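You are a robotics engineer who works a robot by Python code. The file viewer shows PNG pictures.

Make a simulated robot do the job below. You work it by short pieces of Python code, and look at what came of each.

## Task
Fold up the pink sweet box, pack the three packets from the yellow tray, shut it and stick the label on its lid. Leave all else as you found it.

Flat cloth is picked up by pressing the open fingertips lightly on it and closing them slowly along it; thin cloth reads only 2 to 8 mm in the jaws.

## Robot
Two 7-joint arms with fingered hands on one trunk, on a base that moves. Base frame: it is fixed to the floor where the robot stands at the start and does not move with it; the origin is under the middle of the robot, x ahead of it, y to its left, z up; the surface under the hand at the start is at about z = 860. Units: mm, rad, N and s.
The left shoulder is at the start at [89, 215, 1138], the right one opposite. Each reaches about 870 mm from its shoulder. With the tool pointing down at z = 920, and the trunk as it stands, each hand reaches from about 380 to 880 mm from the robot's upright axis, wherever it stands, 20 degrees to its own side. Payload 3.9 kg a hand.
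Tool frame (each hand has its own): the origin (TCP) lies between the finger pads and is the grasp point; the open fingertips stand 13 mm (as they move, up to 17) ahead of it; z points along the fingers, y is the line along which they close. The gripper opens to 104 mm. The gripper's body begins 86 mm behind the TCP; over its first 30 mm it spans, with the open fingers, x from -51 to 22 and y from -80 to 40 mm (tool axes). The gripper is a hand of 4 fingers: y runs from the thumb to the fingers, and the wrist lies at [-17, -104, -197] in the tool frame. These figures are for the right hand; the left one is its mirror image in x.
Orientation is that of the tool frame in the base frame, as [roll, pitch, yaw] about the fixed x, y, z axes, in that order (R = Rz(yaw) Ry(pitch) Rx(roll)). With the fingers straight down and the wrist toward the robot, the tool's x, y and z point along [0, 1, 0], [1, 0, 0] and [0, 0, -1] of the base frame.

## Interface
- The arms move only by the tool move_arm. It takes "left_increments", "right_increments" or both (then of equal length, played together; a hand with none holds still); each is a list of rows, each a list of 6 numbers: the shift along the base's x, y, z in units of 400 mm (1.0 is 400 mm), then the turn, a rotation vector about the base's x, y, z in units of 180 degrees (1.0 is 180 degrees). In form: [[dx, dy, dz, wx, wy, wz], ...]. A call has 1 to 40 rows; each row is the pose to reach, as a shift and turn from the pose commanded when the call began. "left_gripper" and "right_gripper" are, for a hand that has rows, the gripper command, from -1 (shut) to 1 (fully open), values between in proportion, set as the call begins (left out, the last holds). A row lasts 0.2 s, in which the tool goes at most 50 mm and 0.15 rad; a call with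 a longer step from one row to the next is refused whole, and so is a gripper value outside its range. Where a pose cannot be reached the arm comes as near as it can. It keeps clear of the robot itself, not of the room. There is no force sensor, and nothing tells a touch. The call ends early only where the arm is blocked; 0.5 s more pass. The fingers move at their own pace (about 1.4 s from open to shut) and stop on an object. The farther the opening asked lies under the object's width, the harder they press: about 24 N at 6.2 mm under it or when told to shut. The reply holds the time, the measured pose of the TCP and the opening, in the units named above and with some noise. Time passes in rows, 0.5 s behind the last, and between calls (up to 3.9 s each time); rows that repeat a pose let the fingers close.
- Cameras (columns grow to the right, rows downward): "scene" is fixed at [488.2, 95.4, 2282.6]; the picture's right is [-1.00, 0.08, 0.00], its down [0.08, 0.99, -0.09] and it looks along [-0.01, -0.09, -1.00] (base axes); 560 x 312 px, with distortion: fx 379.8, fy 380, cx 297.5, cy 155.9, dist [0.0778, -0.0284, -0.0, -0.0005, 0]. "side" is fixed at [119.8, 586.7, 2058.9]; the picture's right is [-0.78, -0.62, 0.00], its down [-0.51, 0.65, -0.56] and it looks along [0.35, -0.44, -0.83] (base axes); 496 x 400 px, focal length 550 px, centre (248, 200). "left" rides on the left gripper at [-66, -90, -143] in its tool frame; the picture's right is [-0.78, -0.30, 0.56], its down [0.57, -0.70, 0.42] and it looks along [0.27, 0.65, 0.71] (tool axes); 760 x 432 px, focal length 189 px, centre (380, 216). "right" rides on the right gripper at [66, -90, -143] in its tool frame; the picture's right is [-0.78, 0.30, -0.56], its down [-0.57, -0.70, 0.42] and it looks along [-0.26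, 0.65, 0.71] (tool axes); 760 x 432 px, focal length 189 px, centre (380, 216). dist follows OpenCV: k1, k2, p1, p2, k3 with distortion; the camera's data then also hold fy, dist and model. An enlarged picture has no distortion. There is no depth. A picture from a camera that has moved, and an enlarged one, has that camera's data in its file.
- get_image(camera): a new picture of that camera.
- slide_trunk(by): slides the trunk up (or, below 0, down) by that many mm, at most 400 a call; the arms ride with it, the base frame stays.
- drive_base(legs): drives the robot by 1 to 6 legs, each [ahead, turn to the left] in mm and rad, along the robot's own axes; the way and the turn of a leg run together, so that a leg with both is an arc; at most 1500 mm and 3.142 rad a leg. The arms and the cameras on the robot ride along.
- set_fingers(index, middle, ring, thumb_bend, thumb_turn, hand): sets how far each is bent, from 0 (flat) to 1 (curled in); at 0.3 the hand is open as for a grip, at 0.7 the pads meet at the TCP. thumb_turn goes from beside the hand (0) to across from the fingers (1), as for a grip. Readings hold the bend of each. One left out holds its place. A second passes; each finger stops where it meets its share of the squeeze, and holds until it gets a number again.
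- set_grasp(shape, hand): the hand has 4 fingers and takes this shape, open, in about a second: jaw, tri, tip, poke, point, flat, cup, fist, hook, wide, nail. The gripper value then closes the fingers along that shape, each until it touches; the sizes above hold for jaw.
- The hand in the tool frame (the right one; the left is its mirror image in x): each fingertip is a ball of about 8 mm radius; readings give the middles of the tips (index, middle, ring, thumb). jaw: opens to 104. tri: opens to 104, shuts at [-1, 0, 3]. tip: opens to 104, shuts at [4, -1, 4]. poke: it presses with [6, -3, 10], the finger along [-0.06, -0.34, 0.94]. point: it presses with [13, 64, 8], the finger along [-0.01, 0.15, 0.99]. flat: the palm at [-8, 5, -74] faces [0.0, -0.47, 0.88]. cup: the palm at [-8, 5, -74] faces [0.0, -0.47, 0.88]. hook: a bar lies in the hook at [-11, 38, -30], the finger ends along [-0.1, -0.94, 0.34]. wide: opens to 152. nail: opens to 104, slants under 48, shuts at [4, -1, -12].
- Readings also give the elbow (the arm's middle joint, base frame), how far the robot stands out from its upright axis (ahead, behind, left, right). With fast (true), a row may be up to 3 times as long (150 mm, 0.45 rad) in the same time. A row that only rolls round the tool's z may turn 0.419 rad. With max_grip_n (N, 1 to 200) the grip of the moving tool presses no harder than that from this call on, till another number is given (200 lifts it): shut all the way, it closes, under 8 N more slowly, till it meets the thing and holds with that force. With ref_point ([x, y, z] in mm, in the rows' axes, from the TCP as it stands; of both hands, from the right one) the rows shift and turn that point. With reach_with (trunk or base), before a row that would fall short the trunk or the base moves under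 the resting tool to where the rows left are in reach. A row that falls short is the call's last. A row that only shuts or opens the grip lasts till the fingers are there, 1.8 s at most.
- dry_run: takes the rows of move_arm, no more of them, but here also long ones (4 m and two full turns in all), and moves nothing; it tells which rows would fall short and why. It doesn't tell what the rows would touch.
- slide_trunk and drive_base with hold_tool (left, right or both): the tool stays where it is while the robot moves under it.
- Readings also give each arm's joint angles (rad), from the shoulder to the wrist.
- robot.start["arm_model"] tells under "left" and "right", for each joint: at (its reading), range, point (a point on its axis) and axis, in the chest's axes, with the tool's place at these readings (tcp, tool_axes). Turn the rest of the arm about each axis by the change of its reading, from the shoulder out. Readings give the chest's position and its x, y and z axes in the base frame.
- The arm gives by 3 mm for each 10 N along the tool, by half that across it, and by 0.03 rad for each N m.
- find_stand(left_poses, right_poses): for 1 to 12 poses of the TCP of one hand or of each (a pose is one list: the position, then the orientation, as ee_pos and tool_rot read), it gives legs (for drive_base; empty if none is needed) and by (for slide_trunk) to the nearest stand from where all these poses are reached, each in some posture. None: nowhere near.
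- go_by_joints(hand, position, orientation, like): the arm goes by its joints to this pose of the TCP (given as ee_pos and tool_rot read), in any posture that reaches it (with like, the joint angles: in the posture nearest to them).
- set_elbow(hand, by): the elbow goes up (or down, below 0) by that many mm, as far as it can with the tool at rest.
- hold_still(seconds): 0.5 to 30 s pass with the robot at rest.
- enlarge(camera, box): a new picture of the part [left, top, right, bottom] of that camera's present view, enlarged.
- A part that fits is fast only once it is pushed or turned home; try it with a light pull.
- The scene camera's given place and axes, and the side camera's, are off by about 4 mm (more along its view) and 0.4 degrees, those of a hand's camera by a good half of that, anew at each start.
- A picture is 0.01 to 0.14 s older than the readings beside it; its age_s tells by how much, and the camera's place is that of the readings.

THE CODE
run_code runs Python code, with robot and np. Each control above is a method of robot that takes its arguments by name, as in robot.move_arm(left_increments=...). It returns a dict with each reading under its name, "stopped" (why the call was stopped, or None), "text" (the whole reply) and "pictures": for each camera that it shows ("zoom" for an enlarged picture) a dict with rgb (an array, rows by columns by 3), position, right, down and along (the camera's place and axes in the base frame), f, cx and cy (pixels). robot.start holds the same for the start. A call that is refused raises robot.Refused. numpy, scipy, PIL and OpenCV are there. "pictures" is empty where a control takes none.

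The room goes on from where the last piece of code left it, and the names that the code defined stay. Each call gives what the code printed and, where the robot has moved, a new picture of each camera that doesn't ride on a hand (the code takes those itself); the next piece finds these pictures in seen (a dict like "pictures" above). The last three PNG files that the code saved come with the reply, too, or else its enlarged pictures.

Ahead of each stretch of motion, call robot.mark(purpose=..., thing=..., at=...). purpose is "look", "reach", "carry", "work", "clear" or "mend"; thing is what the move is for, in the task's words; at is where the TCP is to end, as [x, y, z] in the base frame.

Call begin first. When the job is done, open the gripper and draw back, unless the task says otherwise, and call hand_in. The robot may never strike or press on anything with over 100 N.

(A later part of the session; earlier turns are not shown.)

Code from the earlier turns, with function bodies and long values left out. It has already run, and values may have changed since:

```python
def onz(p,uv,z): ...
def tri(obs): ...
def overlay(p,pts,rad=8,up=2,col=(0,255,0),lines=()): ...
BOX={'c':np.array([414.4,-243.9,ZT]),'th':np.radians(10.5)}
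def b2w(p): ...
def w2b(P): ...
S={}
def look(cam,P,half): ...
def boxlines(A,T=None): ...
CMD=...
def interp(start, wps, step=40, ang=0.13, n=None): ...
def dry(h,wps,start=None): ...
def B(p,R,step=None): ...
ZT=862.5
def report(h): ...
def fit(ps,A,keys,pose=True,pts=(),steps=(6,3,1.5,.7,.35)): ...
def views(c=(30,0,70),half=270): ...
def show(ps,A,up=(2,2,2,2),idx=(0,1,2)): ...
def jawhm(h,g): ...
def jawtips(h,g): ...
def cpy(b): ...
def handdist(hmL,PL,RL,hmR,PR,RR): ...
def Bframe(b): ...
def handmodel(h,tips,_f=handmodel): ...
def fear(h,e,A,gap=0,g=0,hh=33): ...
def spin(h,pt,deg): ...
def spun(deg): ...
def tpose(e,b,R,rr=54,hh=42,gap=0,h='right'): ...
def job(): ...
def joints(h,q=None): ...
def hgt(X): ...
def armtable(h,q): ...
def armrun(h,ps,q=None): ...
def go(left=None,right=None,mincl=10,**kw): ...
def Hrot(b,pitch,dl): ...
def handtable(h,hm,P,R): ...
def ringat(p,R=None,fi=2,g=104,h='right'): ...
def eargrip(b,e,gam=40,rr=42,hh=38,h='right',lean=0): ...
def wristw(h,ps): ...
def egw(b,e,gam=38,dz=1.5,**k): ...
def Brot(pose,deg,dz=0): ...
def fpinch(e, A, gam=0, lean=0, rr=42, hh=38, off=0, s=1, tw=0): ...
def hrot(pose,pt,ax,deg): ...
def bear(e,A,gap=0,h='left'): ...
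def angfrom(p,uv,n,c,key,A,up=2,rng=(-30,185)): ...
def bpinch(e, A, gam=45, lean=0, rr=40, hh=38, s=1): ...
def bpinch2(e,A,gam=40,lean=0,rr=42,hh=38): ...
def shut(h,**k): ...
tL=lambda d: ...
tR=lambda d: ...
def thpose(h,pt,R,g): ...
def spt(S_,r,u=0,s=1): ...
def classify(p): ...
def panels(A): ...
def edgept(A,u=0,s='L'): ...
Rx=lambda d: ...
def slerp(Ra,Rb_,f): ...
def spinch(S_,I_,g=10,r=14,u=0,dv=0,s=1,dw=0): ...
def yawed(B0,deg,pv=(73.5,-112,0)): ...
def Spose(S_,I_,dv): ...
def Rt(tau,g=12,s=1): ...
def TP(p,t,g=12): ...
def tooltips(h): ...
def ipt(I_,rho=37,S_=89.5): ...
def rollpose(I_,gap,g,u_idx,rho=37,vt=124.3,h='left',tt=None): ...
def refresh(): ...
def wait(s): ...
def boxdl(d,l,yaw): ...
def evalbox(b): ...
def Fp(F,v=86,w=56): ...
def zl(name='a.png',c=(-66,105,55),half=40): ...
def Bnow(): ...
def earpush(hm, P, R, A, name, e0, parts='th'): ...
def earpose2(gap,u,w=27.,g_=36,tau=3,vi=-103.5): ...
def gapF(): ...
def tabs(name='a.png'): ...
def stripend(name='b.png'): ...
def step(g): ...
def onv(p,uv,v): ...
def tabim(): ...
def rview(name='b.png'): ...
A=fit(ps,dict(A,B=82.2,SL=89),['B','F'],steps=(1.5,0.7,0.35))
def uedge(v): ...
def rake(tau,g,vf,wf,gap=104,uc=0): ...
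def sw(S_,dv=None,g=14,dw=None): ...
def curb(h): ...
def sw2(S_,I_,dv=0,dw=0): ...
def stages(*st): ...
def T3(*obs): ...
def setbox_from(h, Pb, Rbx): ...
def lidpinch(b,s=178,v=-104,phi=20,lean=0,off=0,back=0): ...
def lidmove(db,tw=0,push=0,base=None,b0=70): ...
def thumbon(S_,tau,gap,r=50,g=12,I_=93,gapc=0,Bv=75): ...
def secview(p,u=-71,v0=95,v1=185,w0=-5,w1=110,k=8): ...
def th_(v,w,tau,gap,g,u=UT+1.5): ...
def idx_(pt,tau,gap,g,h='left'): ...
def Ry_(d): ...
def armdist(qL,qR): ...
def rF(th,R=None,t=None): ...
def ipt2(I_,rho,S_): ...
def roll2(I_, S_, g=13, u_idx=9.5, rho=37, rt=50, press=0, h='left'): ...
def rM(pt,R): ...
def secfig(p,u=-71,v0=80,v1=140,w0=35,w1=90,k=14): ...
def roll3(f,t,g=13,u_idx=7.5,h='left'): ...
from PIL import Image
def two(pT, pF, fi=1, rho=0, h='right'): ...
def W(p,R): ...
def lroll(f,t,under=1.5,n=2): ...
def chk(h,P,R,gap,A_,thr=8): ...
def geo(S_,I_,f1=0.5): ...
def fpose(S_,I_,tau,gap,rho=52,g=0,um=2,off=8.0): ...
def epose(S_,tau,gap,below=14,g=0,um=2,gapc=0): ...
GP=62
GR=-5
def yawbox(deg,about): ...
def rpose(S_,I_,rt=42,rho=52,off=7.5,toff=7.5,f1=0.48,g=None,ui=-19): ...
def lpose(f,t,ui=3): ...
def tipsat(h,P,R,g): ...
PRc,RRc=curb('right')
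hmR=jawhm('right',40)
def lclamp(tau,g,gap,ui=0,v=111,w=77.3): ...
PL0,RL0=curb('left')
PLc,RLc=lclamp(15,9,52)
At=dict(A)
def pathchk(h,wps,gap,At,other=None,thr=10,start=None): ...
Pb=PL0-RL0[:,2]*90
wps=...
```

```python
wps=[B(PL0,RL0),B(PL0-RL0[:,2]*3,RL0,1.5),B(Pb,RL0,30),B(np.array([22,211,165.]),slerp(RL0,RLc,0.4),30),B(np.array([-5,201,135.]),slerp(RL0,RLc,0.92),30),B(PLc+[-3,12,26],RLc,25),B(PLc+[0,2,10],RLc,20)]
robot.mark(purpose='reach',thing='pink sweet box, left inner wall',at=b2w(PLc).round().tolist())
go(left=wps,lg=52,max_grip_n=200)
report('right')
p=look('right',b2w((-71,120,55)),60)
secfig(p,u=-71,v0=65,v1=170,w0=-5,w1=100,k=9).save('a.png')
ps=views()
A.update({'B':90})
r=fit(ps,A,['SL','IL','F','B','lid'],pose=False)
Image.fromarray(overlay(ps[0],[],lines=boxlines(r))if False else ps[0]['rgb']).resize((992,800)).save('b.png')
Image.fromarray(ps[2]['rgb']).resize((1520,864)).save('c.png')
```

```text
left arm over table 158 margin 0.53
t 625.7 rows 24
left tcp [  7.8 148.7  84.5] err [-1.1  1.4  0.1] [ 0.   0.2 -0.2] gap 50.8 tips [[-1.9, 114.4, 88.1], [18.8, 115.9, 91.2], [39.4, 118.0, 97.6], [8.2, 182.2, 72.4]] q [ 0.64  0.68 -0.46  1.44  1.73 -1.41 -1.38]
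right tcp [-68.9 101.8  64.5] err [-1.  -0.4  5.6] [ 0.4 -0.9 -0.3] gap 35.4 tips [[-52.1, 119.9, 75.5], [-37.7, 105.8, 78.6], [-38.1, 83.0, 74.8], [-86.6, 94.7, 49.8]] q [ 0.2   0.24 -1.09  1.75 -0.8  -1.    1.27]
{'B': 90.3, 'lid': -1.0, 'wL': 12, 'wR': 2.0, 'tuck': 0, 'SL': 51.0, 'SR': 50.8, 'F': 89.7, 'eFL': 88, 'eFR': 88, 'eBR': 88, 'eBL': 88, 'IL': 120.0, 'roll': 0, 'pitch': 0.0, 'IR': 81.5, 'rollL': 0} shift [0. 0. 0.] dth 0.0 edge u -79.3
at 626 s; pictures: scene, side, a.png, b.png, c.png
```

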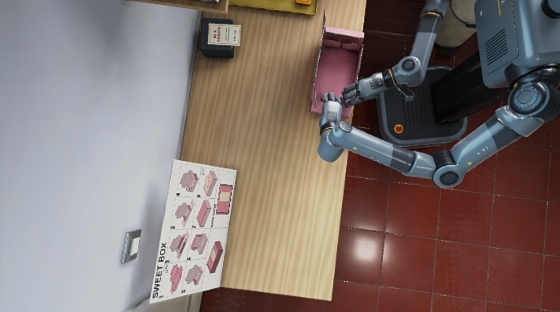

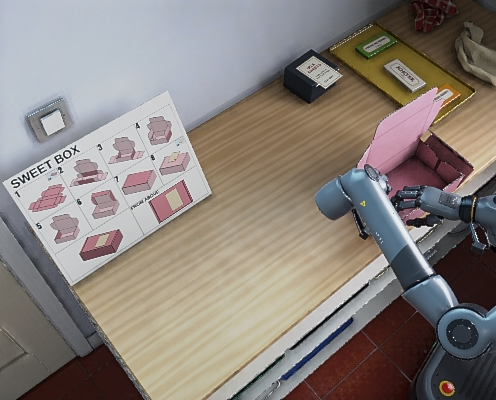

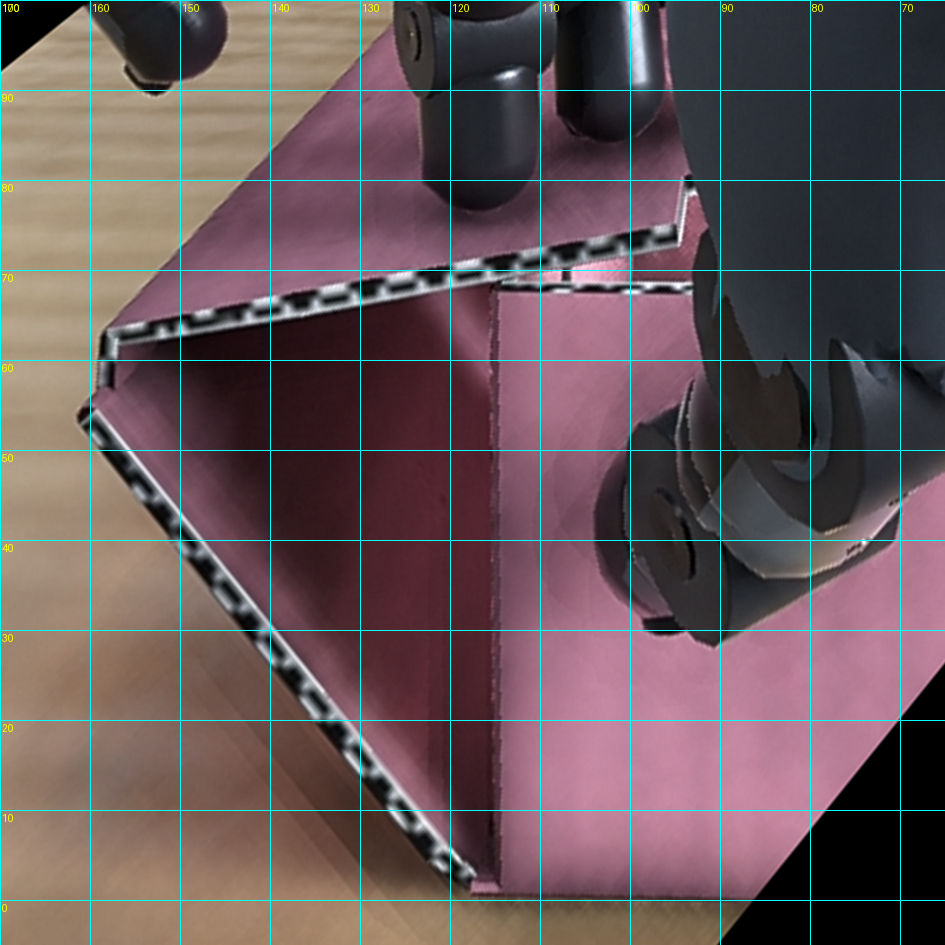

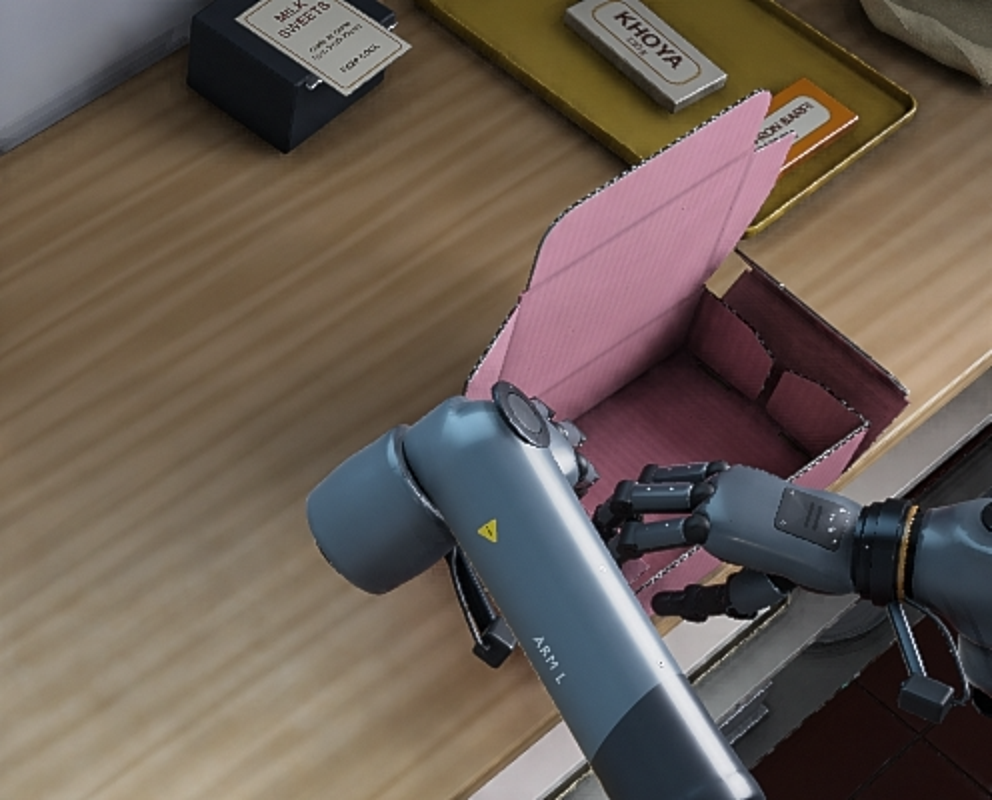

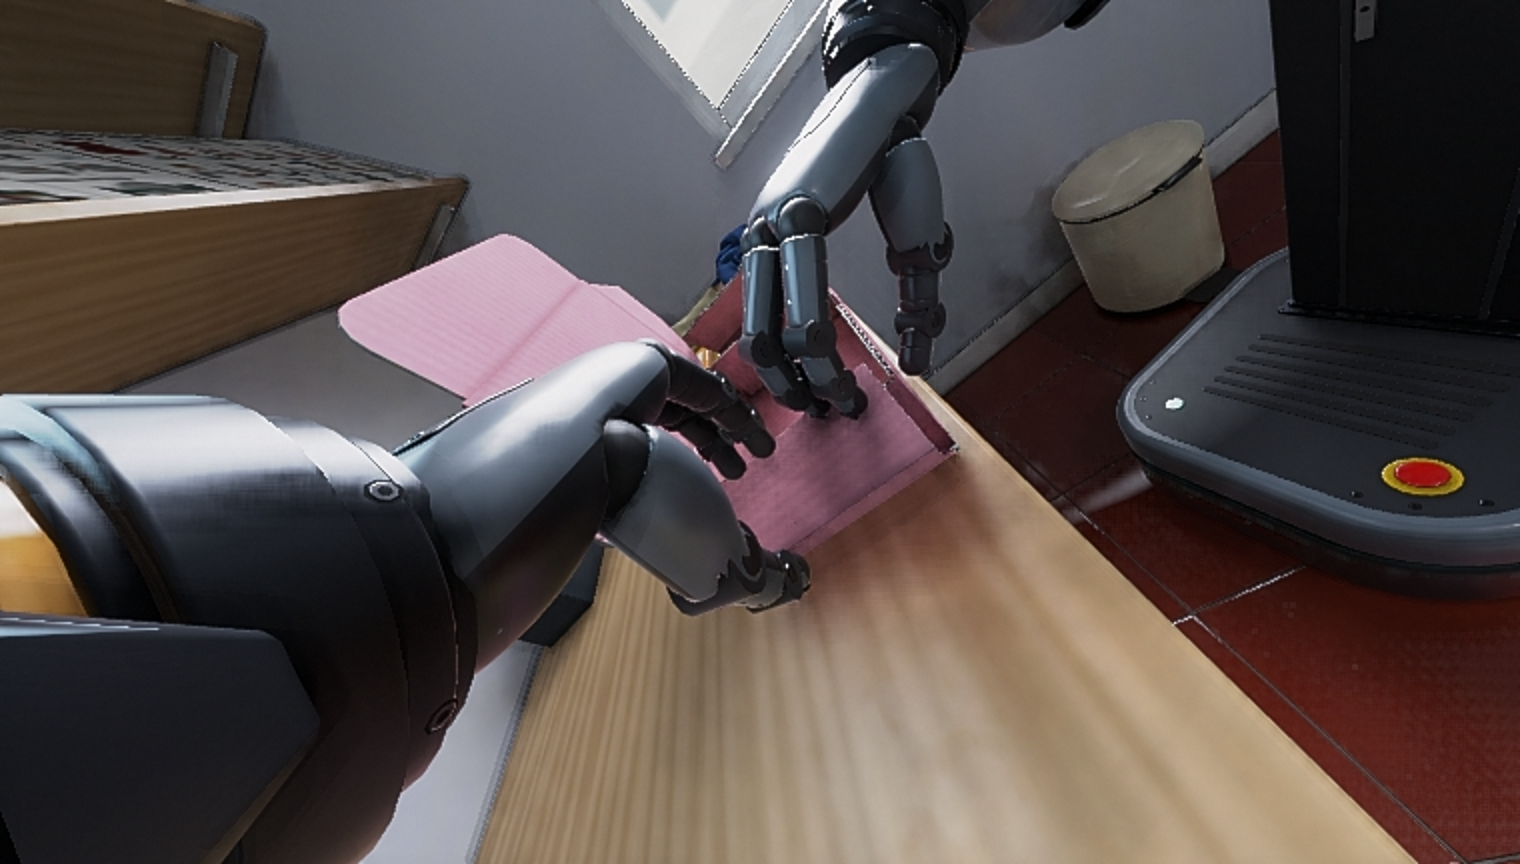

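```python
A.update({'B':90.3,'F':89.7})
PLp,RLp=lclamp(15,8,52,ui=4,v=110,w=68.5)
robot.mark(purpose='work',thing='pink sweet box, left inner wall',at=b2w(PLp).round().tolist())
go(left=[B(PLp+[0,0,9],RLp,6),B(PLp,RLp,3)])
report('right')
p=look('right',b2w((-71,120,55)),60)
secfig(p,u=-71,v0=65,v1=170,w0=-5,w1=100,k=9).save('a.png')
print(S['left_bend'])
```

```text
left arm over table 153 margin 0.61
t 627.1 rows 5
left tcp [ 11.9 145.4  72. ] err [-1.1  1.1  6.6] [-1.  -0.2  0.1] gap 51.8 tips [[2.5, 110.4, 76.4], [23.0, 112.8, 79.2], [43.7, 115.0, 85.4], [12.1, 178.7, 59.3]] q [ 0.66  0.65 -0.47  1.38  1.73 -1.41 -1.41]
right tcp [-69.5 101.7  64.6] err [-1.7 -0.5  5.7] [ 0.4 -0.8 -0.1] gap 35.4 tips [[-52.7, 119.8, 75.6], [-38.3, 105.8, 78.6], [-38.6, 83.0, 74.8], [-87.2, 94.6, 49.9]] q [ 0.2   0.24 -1.09  1.75 -0.8  -1.    1.27]
[0.49, 0.5, 0.5, 0.5, 1.0]
at 627 s; pictures: scene, side, a.png
```

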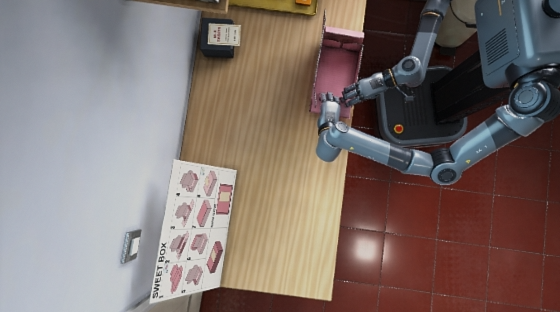

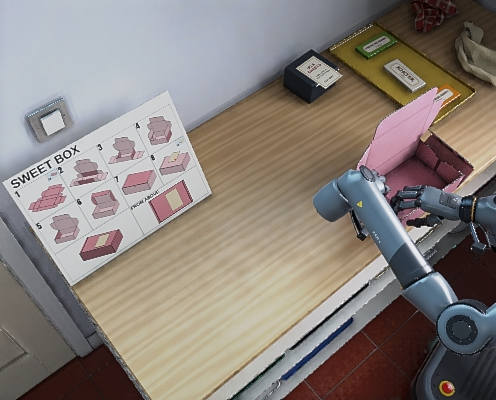

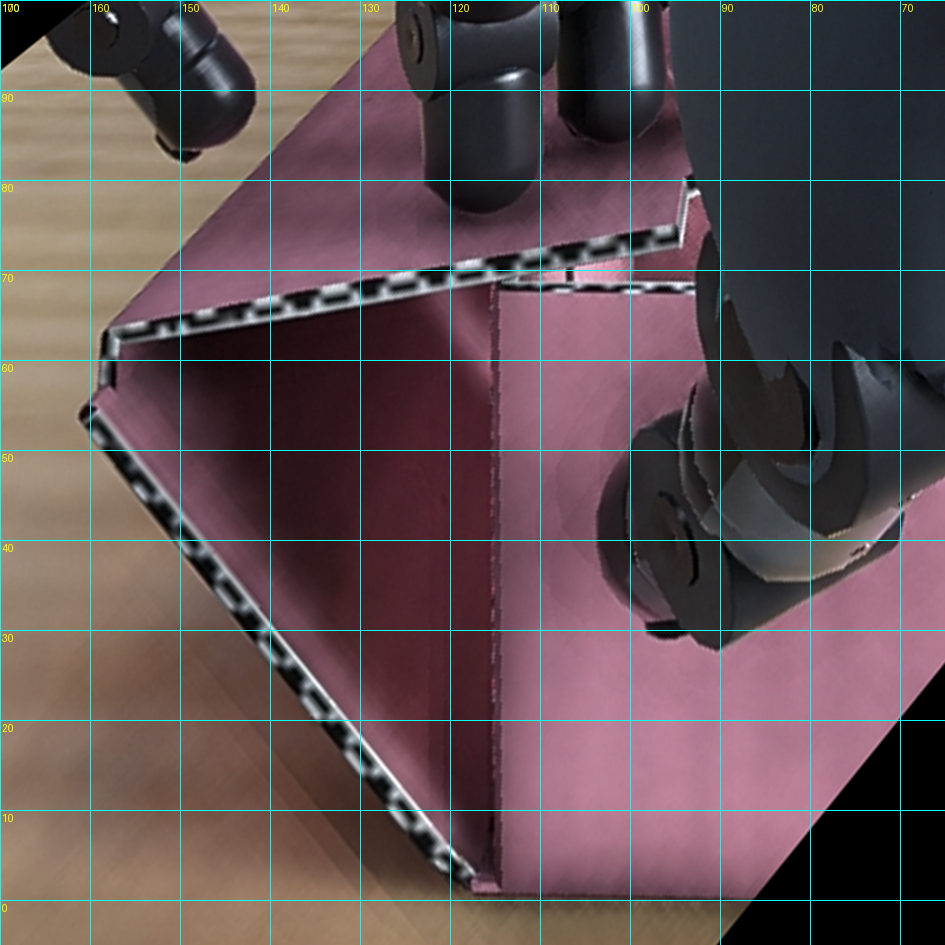

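```python
print(GR,GP)
for (S_,I_,rt,rho) in [(51,81,40,50),(70,85,40,50),(88,90,38,50),(90,110,34,50),(90,130,30,52),(90,145,28,52),(90,160,28,52),(90,170,28,52),(90,180,28,52)]:
    x=rpose(S_,I_,rt=rt,rho=rho)
    P,R,gp=x[:3]
    At=dict(A); At.update({'SR':S_,'IR':I_})
    print(S_,I_,P.round(0),'gap',round(gp,1),'tau',np.round(x[3:],1),tipsat('right',P,R,gp),chk('right',P,R,gp,At,5))
print(geo(90,130))
```

```text
-5 62
51 81 [  -8. -141.   66.] gap 60.5 tau [79.] [[-19.0, -129.9, 102.8], [1.7, -128.2, 102.1], [24.2, -129.4, 102.7], [-8.7, -146.0, 27.6]] {'th3-SR': -1.7, 'index3-IR': -1.9, 'middle3-IR': -3.6, 'ring3-IR': -2.3, 'ring-table': -37.6, 'cam-table': -19.9, 'brk-table': -5.8, 'wrist-table': -44.6}
70 85 [  -9. -117.   70.] gap 59.0 tau [57.3] [[-19.0, -93.8, 99.2], [1.6, -92.5, 97.9], [24.0, -93.4, 98.9], [-8.8, -135.7, 36.4]] {'th3-SR': -1.8, 'index3-IR': -1.8, 'middle3-IR': -3.5, 'ring3-IR': -2.3}
88 90 [ -9. -95.  64.] gap 58.5 tau [37.3] [[-19.0, -63.4, 83.4], [1.6, -62.6, 81.7], [24.0, -63.1, 83.0], [-8.8, -123.8, 39.0]] {'th3-eFR': 0.4, 'th3-SR': -1.6, 'index3-IR': -1.8, 'middle3-IR': -3.5, 'ring3-IR': -2.2}
90 110 [ -9. -92.  52.] gap 51.5 tau [25.2] [[-19.0, -60.3, 63.2], [1.2, -59.8, 61.4], [23.3, -60.1, 62.9], [-9.2, -122.3, 35.4]] {'th3-eFR': -1.0, 'th3-SR': -1.8, 'index3-IR': -1.8, 'middle3-IR': -3.3, 'ring3-IR': -2.1}
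90 130 [ -9. -94.  41.] gap 43.0 tau [14.] [[-19.0, -64.6, 44.6], [0.9, -64.4, 42.9], [22.4, -64.5, 44.5], [-9.6, -122.7, 31.3]] {'th3-eFR': -0.7, 'th3-SR': -1.4, 'index3-IR': -1.8, 'middle3-IR': -3.0, 'ring3-IR': -1.9}
90 145 [-10. -98.  34.] gap 33.0 tau [5.7] [[-19.0, -72.9, 33.3], [0.4, -73.0, 31.6], [21.5, -72.9, 33.3], [-10.2, -122.5, 29.3]] {'th3-eFR': -0.9, 'th3-SR': -1.6, 'index3-IR': -1.7, 'middle3-IR': -2.7, 'ring3-IR': -1.7}
90 160 [ -11. -102.   30.] gap 22.0 tau [-6.] [[-19.0, -83.8, 24.5], [-0.1, -84.2, 22.9], [20.4, -83.8, 24.8], [-10.8, -122.3, 29.3]] {'th2-eFR': 2.9, 'th3-eFR': -1.0, 'th1-SR': 0.3, 'th2-SR': 2.1, 'th3-SR': -1.8, 'th1-stR': 0.3, 'th2-stR': 3.5, 'index3-IR': -1.6, 'middle3-IR': -2.4, 'ring3-IR': -1.5}
90 170 [ -11. -106.   28.] gap 15.0 tau [-15.3] [[-19.0, -92.2, 20.3], [-0.4, -92.7, 18.8], [19.7, -92.0, 20.8], [-11.1, -122.7, 29.4]] {'th2-eFR': -1.3, 'th3-eFR': -0.6, 'th1-SR': -5.0, 'th2-SR': -3.0, 'th3-SR': -1.4, 'th1-stR': -5.0, 'th2-stR': -3.0, 'index3-IR': -1.5, 'middle3-IR': -2.3, 'ring3-IR': -1.3, 'th1-IR': -0.2, 'th2-IR': 4.0}
90 180 [ -11. -110.   26.] gap 7.5 tau [-27.2] [[-19.0, -101.0, 17.7], [-0.7, -101.8, 16.3], [18.9, -100.7, 18.2], [-11.5, -122.5, 29.3]] {'index3-eFR': 4.5, 'middle3-eFR': 4.6, 'th1-eFR': 3.1, 'th2-eFR': -10.2, 'th3-eFR': -6.8, 'middle3-eBR': 4.9, 'ring3-eBR': 4.8, 'th2-eBR': 2.9, 'middle3-SR': 4.8, 'th1-SR': -7.4, 'th2-SR': -11.0, 'th3-SR': -7.6, 'th1-stR': -9.2, 'th2-stR': -10.8, 'index3-IR': -1.4, 'middle3-IR': -2.2, 'ring3-IR': -1.1, 'th1-IR': -9.2, 'th2-IR': -7.7, 'th3-IR': -0.6}
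(array([115. ,  69.3]), array([109.11,  72.05]), array([-0.77, -0.64]), array([-0.64,  0.77]))
at 627 s; pictures: none, as the robot has not moved
```

```python
sv=cpy(BOX)
# put the frame's right crease at -115 (true width 235)
BOX['c']=b2w((0,-2.5,0)); 
def thpose(vt,wt,tau,gap,g=GR,ui=-19):
    R=Rt(tau,g,-1); t=jawtips('right',gap)
    P=np.array([0,vt,wt])-R@t[3]
    P[0]+=ui-(P+R@t[0])[0]
    return P,R
print(Rt(40,GR,-1).round(2), rpose(88,90,rt=38,rho=50)[1].round(2))
for S_,vt,wt,tau,gap in [(51,-168,44,52,84),(51,-159,42,52,84),(60,-148,41,52,78),(70,-138,40,49,72),(80,-129,39,44,66),(88,-123.5,38,40,60)]:
    P,R=thpose(vt,wt,tau,gap)
    At=dict(A); At.update({'SR':S_,'IR':81})
    print(S_,P.round(0),tipsat('right',P,R,gap),chk('right',P,R,gap,At,12))
```

```text
[[-1.    0.   -0.09]
 [-0.06  0.77  0.64]
 [ 0.07  0.64 -0.76]] [[-1.    0.   -0.09]
 [-0.05  0.8   0.6 ]
 [ 0.07  0.61 -0.79]]
51 [  -8. -138.   85.] [[-19.0, -105.7, 121.9], [2.7, -103.7, 120.5], [26.3, -104.7, 121.5], [-7.7, -168.0, 44.0]] {'th3-SR': 5.0, 'th3-stR': 5.2, 'index3-IR': 6.1, 'middle3-IR': 6.4, 'ring3-IR': 6.5, 'th3-IR': 11.0}
51 [  -8. -129.   83.] [[-19.0, -96.7, 119.9], [2.7, -94.7, 118.5], [26.3, -95.7, 119.5], [-7.7, -159.0, 42.0]] {'th2-SR': 8.1, 'th3-SR': -0.7, 'th2-stR': 8.1, 'th3-stR': 1.6, 'index3-IR': 11.0, 'middle3-IR': 11.8, 'ring3-IR': 11.8, 'th2-IR': 9.3, 'th3-IR': 7.4}
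60 [  -8. -120.   79.] [[-19.0, -89.2, 114.3], [2.4, -87.4, 112.9], [25.7, -88.4, 113.9], [-8.0, -148.0, 41.0]] {'th2-SR': 8.3, 'th3-SR': -0.5, 'th2-stR': 8.3, 'th3-stR': 6.9, 'index2-IR': 9.8, 'index3-IR': 1.4, 'middle2-IR': 8.7, 'middle3-IR': 1.9, 'ring2-IR': 9.9, 'ring3-IR': 1.9}
70 [  -8. -111.   75.] [[-19.0, -79.2, 105.7], [2.2, -77.7, 104.2], [25.2, -78.5, 105.3], [-8.2, -138.0, 40.0]] {'th2-SR': 11.2, 'th3-SR': -0.8, 'index2-IR': 10.0, 'index3-IR': -6.9, 'middle2-IR': 8.1, 'middle3-IR': -7.3, 'ring2-IR': 9.4, 'ring3-IR': -7.3}
80 [  -8. -101.   69.] [[-19.0, -68.9, 95.2], [1.9, -67.7, 93.6], [24.7, -68.4, 94.8], [-8.5, -129.0, 39.0]] {'th3-eFR': 5.6, 'th3-eBR': 9.6, 'th3-SR': -1.9, 'index2-IR': 9.8, 'index3-IR': -7.1, 'middle2-IR': 8.0, 'middle3-IR': -7.9, 'ring2-IR': 9.3, 'ring3-IR': -7.6}
88 [ -9. -96.  65.] [[-19.0, -64.1, 86.1], [1.6, -63.2, 84.4], [24.1, -63.7, 85.7], [-8.7, -123.5, 38.0]] {'th3-eFR': 0.1, 'th3-eBR': 6.0, 'th3-SR': -1.9, 'index2-IR': 9.5, 'index3-IR': -7.3, 'middle2-IR': 7.8, 'middle3-IR': -7.7, 'ring2-IR': 9.1, 'ring3-IR': -7.8}
at 627 s; pictures: none, as the robot has not moved
```

```python
A.update({'SR':51,'IR':81,'SL':51,'IL':120})
PR0,RR0=curb('right')
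Pa,Ra=thpose(-169,44,52,86)
PLx,RLx=curb('left')
wpsR=[B(PR0+[-6,-3,22],RR0,12),B(np.array([-72,55,125.]),slerp(RR0,Ra,0.15),35),B(np.array([-45,-20,160.]),slerp(RR0,Ra,0.45),35),B(np.array([-15,-110,180.]),slerp(RR0,Ra,0.8),35),B(Pa-Ra[:,2]*60+[0,0,8],Ra,35),B(Pa,Ra,20)]
pathchk('right',wpsR,86,A,(jawhm('left',52),PLx+[0,0,6],RLx))
o,q=armrun('right',interp(CMD['right'],wpsR)); print(o,q)
print(dry('right',wpsR))
```

```text
0 [-71. 103.  70.] {} (7, 'ring3', 'index2')
1 [-74. 102.  81.] {} (10, 'middle3', 'index1')
2 [-73.  78. 103.] {} (15, 'middle3', 'index1')
3 [-72.  55. 125.] {} (34, 'index3', 'index1')
4 [-63.  30. 137.] {} (54, 'index3', 'index1')
5 [-54.   5. 148.] {} (77, 'index3', 'index1')
6 [-45. -20. 160.] {} (103, 'index3', 'index1')
7 [-38. -42. 165.] {} (125, 'index3', 'index1')
8 [-30. -65. 170.] {} (147, 'index3', 'index1')
9 [-22. -88. 175.] {} (170, 'index3', 'index1')
10 [ -15. -110.  180.] {} (192, 'middle3', 'middle1')
11 [ -11. -135.  163.] {} (209, 'middle3', 'middle1')
12 [  -7. -161.  147.] {} (228, 'middle3', 'middle1')
13 [  -2. -186.  130.] {} (250, 'middle3', 'middle1')
14 [  -4. -174.  119.] {} (237, 'middle3', 'middle1')
15 [  -5. -162.  108.] {} (224, 'middle3', 'middle1')
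16 [  -6. -151.   96.] {} (211, 'middle3', 'middle1')
17 [  -7. -139.   85.] {'th3-SR': 5.8, 'th3-stR': 5.9, 'index3-IR': 7.5, 'middle3-IR': 7.7, 'ring3-IR': 7.8} (198, 'middle3', 'index2')
[(573, np.float64(0.64), 0), (577, np.float64(0.64), 0), (588, np.float64(0.55), 0), (602, np.float64(0.42), 0), (619, np.float64(0.34), 0), (642, np.float64(0.3), 0), (651, np.float64(0.3), 0), (213, np.float64(0.35), 0), (164, np.float64(0.41), 0), (142, np.float64(0.5), 0), (140, np.float64(0.6), 0), (119, np.float64(0.73), 0), (98, np.float64(0.87), 0), (77, np.float64(0.87), 0), (66, np.float64(0.89), 0), (55, np.float64(0.9), 0), (44, np.float64(0.92), 0), (34, np.float64(0.93), 0)] [ 0.35  1.04 -0.92  1.41 -0.16  1.07  1.  ]
every row is in reach
right fingertips at the last pose, as now bent (base frame): [[256.0, -439.0, 964.0], [277.0, -438.0, 969.0], [294.0, -452.0, 961.0], [256.0, -471.0, 926.0]]
at 627 s; pictures: scene, side
```

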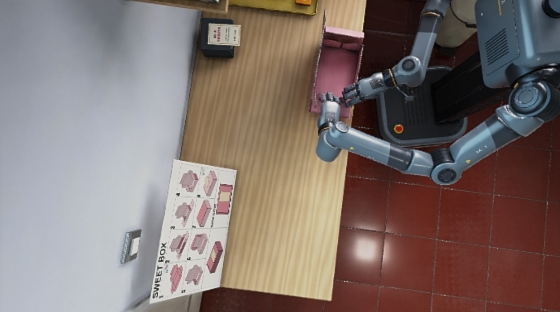

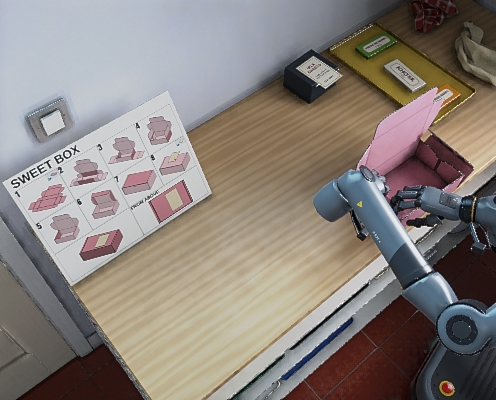

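```python
Pa,Ra=thpose(-170,45,49,90)
print(chk('right',Pa,Ra,90,A,12))
robot.mark(purpose='reach',thing='pink sweet box, right side wall',at=b2w(Pa).round().tolist())
go(right=[B(PR0+[-6,-3,22],RR0,12),B(np.array([-74,55,125.]),slerp(RR0,Ra,0.15),35)])
go(right=[B(np.array([-45,-20,160.]),slerp(RR0,Ra,0.45),35),B(np.array([-15,-110,180.]),slerp(RR0,Ra,0.8),35),B(Pa-Ra[:,2]*60+[0,0,8],Ra,35)],rg=90)
report('left')
ps=views()
sv=cpy(BOX)
r=fit(ps,A,['F','B','SR','IR'],pose=False)
show(ps,r,idx=(1,2,3))
```

```text
{'th3-SR': 6.0, 'th3-stR': 6.0, 'index3-IR': 11.5, 'th3-IR': 11.1}
right arm over table 573 margin 0.41
t 629.2 rows 4
right tcp [-73.7  53.8 124.6] err [ 0.3 -1.2 -0.4] [ 0.1  0.3 -0.1] gap 35.4 tips [[-60.2, 74.0, 136.3], [-47.5, 59.6, 135.0], [-40.1, 40.1, 134.2], [-89.9, 44.4, 109.5]] q [ 0.17  0.49 -1.02  2.11 -0.56 -0.9   1.09]
right arm over table 92 margin 0.27
t 631.7 rows 10
right tcp [  -3.2 -183.1  133.2] err [-1.1 -1.7 -0. ] [-0.3  0.  -0.1] gap 90.7 tips [[-15.7, -146.5, 170.0], [7.7, -143.3, 169.4], [30.1, -146.7, 170.1], [-3.3, -215.8, 91.5]] q [ 0.38  1.28 -0.96  1.56 -0.04  1.07  1.02]
left tcp [ 12.3 147.3  72.6] err [-0.7  0.5  7.1] [-1.2  0.1  0. ] gap 51.4 tips [[3.3, 113.5, 76.7], [23.4, 114.6, 79.8], [44.1, 116.8, 85.9], [12.6, 180.5, 59.7]] q [ 0.66  0.65 -0.46  1.38  1.73 -1.41 -1.41]
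{'B': 89.9, 'lid': -1, 'wL': 12, 'wR': 2.0, 'tuck': 0, 'SL': 51, 'SR': 53.6, 'F': 90.0, 'eFL': 88, 'eFR': 88, 'eBR': 88, 'eBL': 88, 'IL': 120, 'roll': 0, 'pitch': 0.0, 'IR': 81.7, 'rollL': 0} shift [0. 0. 0.] dth 0.0 edge u -79.2
at 632 s; pictures: scene, side, a.png, b.png, c.png
```

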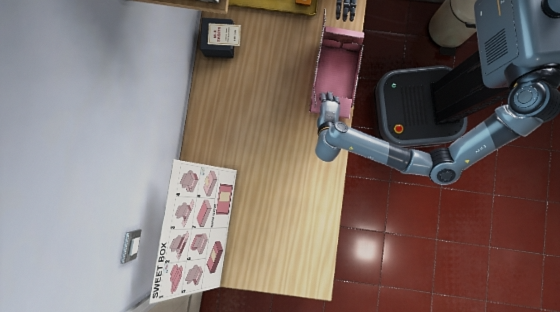

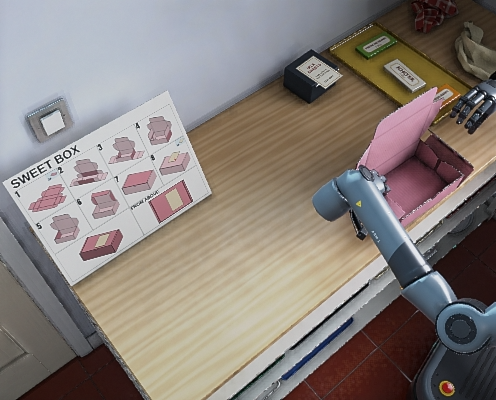

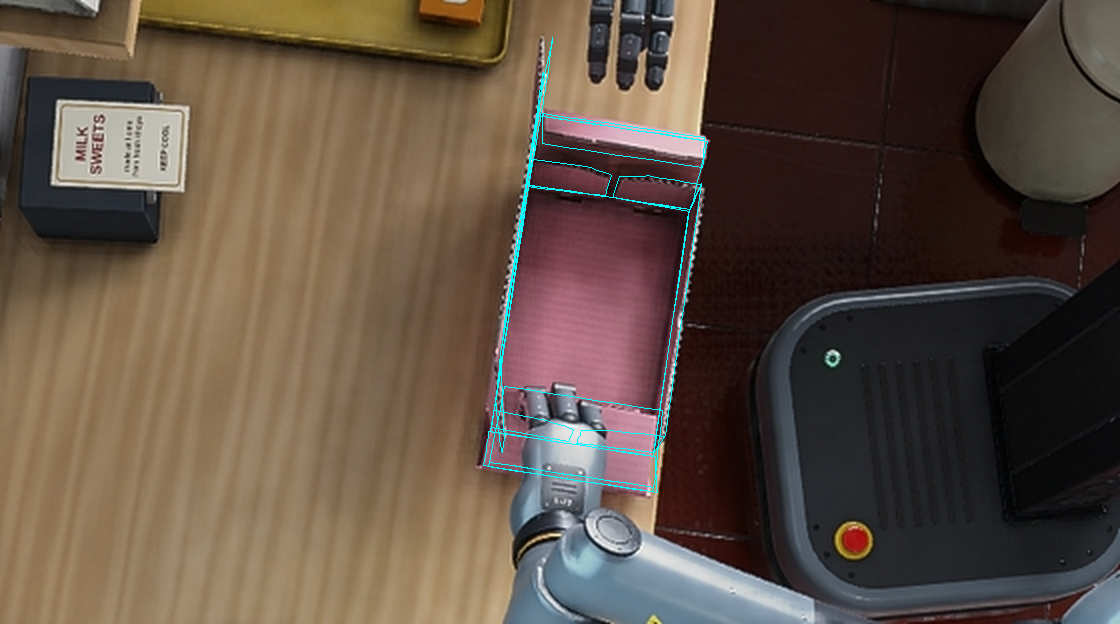

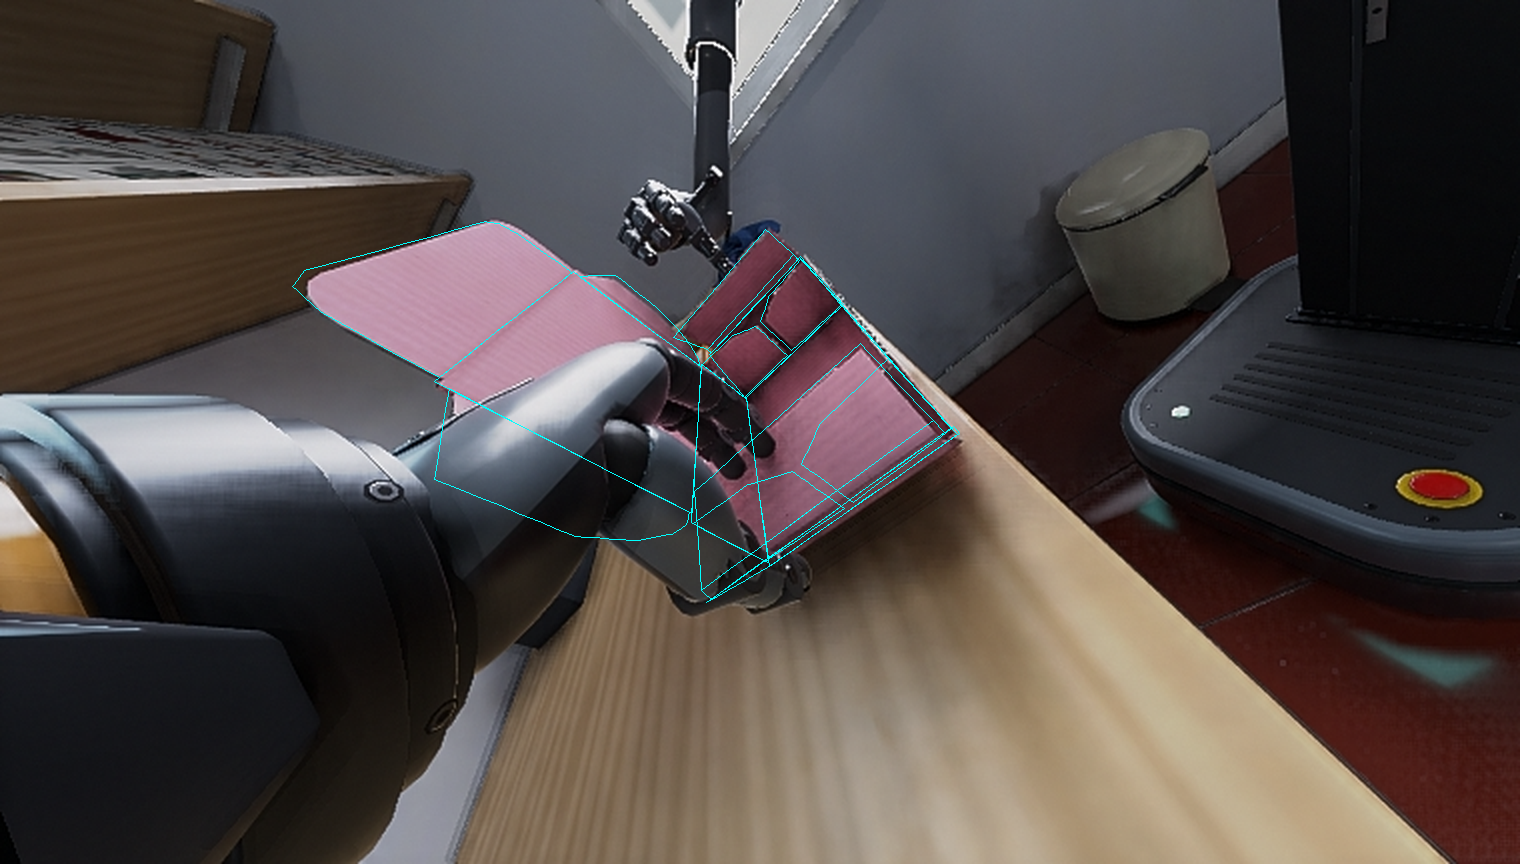

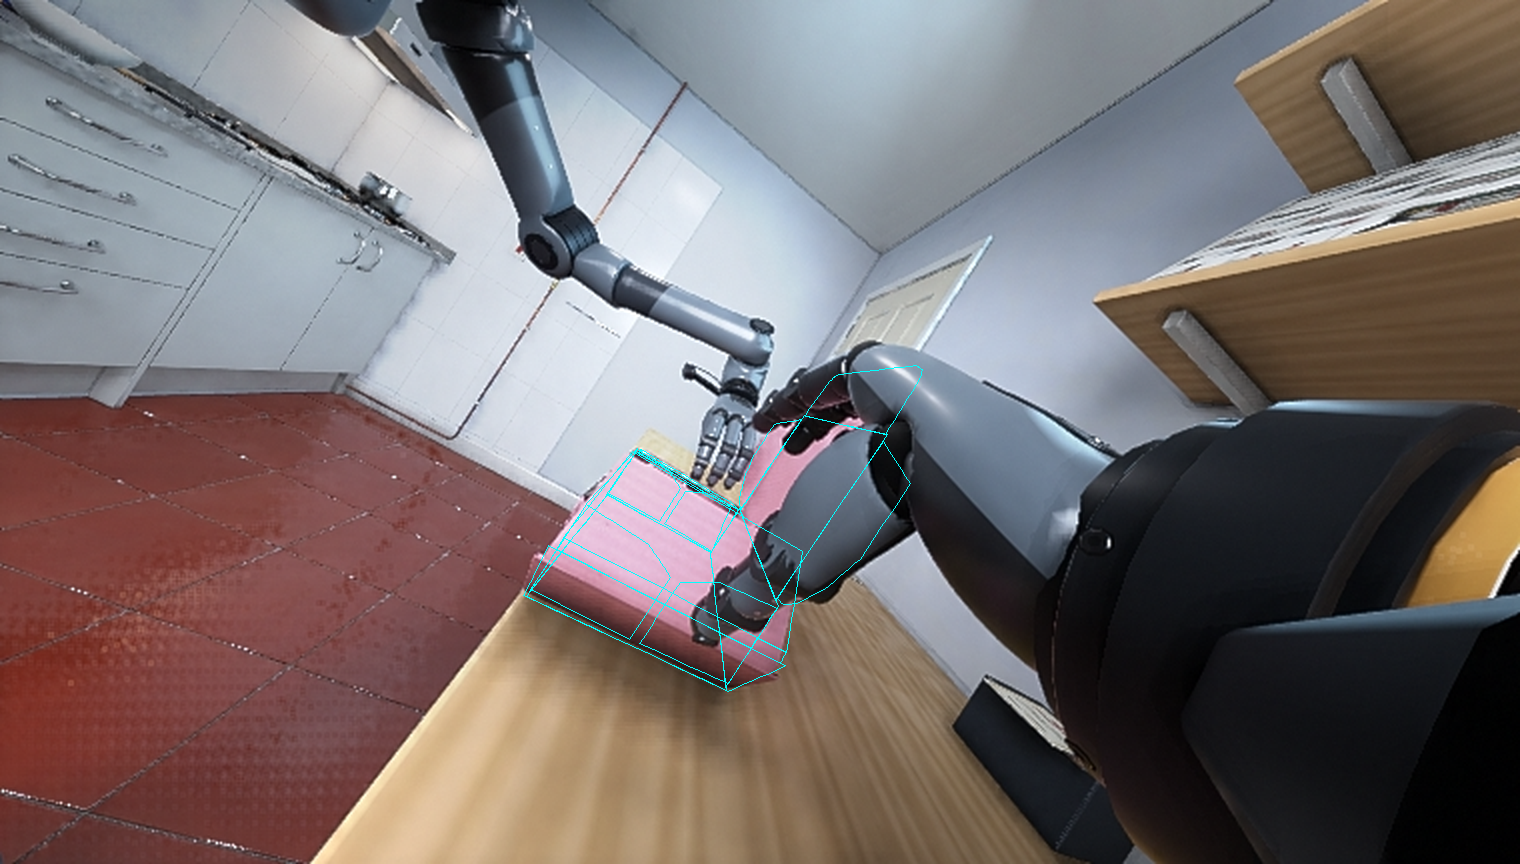

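```python
A.update(r)
pz=look('right',b2w((-20,-140,50)),130)
print(w2b(np.array(pz['position'])).round(0))
pl=look('left',b2w((0,-120,50)),110)
show([pz,pl],A,up=(2,2),idx=(0,1))
```

```text
[ -58. -357.  163.]
at 632 s; pictures: a.png, b.png
```

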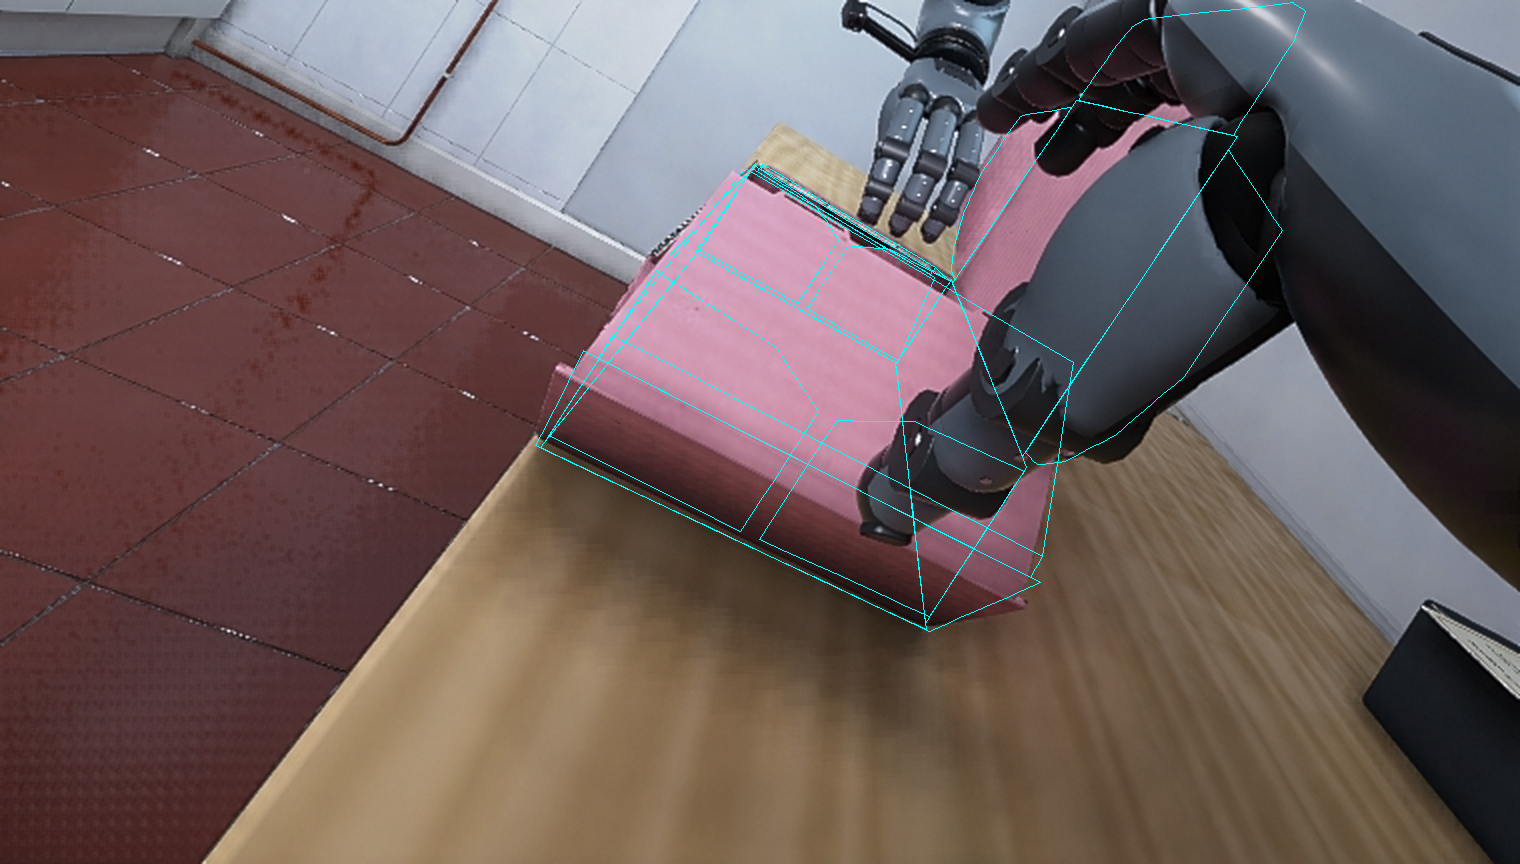

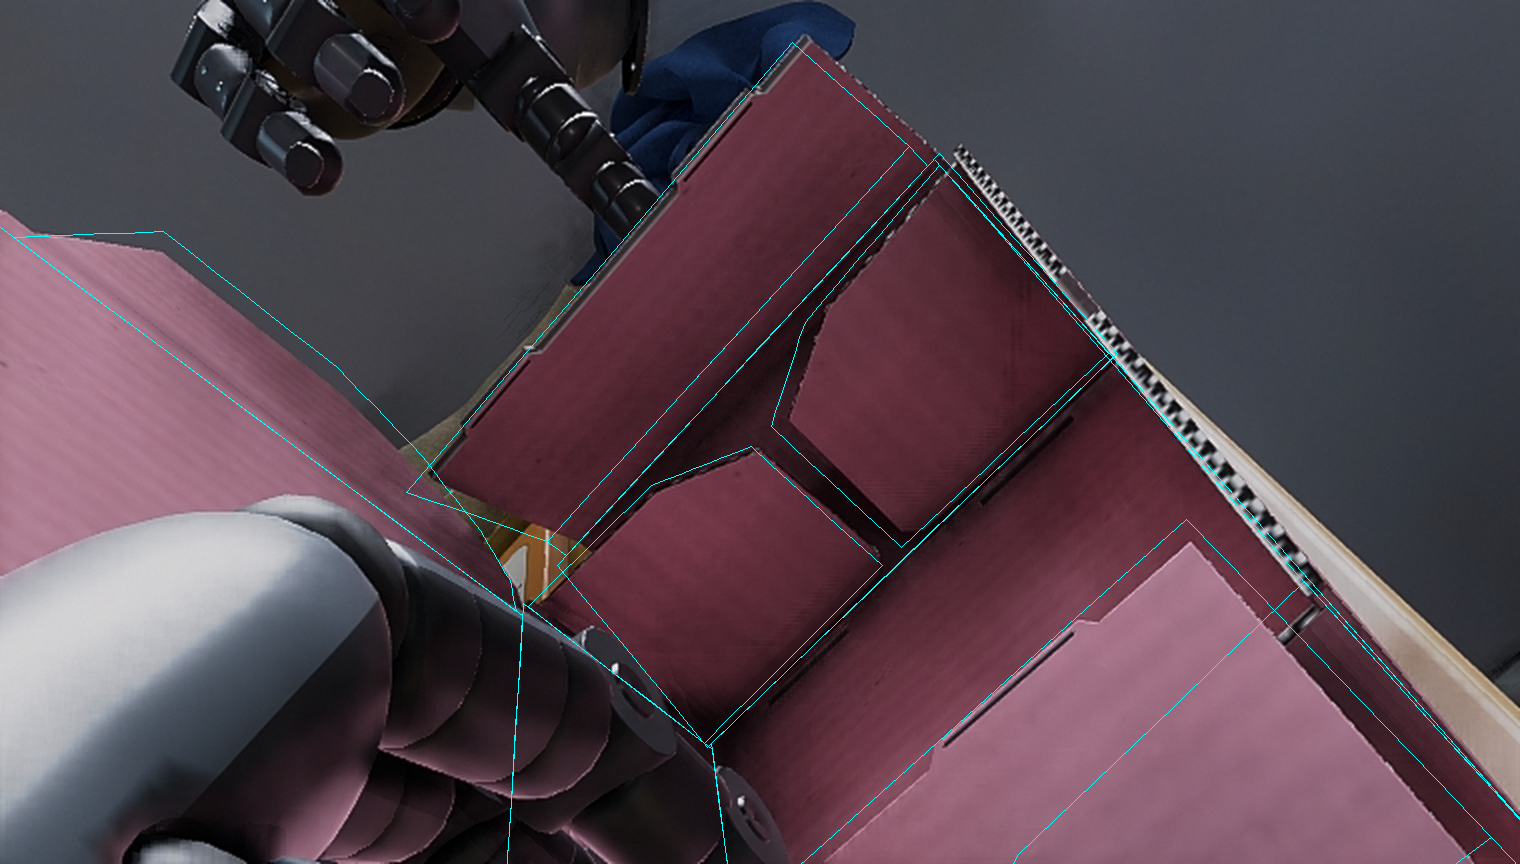

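```python
for uv in [(1072,418),(982,503),(847,630),(772,703)]:
    print('slot',w2b(onz(pl,np.array(uv)/2,ZT+2.0)).round(1))
for uv in [(538,440),(925,625)]:
    print('base',w2b(onz(pz,np.array(uv)/2,ZT+1.0)).round(1))
print('tipF',tri([(pz,np.array((735,173))/2),(pl,np.array((805,37))/2)]))
print('tipF',w2b(np.array(tri([(pz,np.array((735,173))/2),(pl,np.array((805,37))/2)])[0] if isinstance(tri([(pz,np.array((735,173))/2),(pl,np.array((805,37))/2)]),tuple) else tri([(pz,np.array((735,173))/2),(pl,np.array((805,37))/2)]))).round(1))
sv=cpy(BOX)
A3=dict(A); A3.update({'SR':48,'IR':84})
r=fit([pz,pl]+ps[:2],A3,['SR','IR','F','B'],pose=True)
show([pz,pl],r,up=(2,2),idx=(0,1))
```

```text
slot [ -57.2 -103.7    2. ]
slot [ -27.4 -104.1    2. ]
slot [  20.5 -105.     2. ]
slot [  49.3 -104.4    2. ]
base [ -75.6 -112.     1. ]
base [  73.3 -112.9    1. ]
tipF (array([ 206.89, -418.29,  970.1 ]), array([0.41, 0.41]))
tipF [ -70.1 -112.9  107.6]
{'B': 89.9, 'lid': -1, 'wL': 12, 'wR': 2.0, 'tuck': 0, 'SL': 51, 'SR': 46.5, 'F': 89.6, 'eFL': 88, 'eFR': 88, 'eBR': 88, 'eBL': 88, 'IL': 120, 'roll': 0, 'pitch': 0.0, 'IR': 83.7, 'rollL': 0} shift [0.2 5.5 0. ] dth -0.67 edge u -79.6
at 632 s; pictures: a.png, b.png
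```

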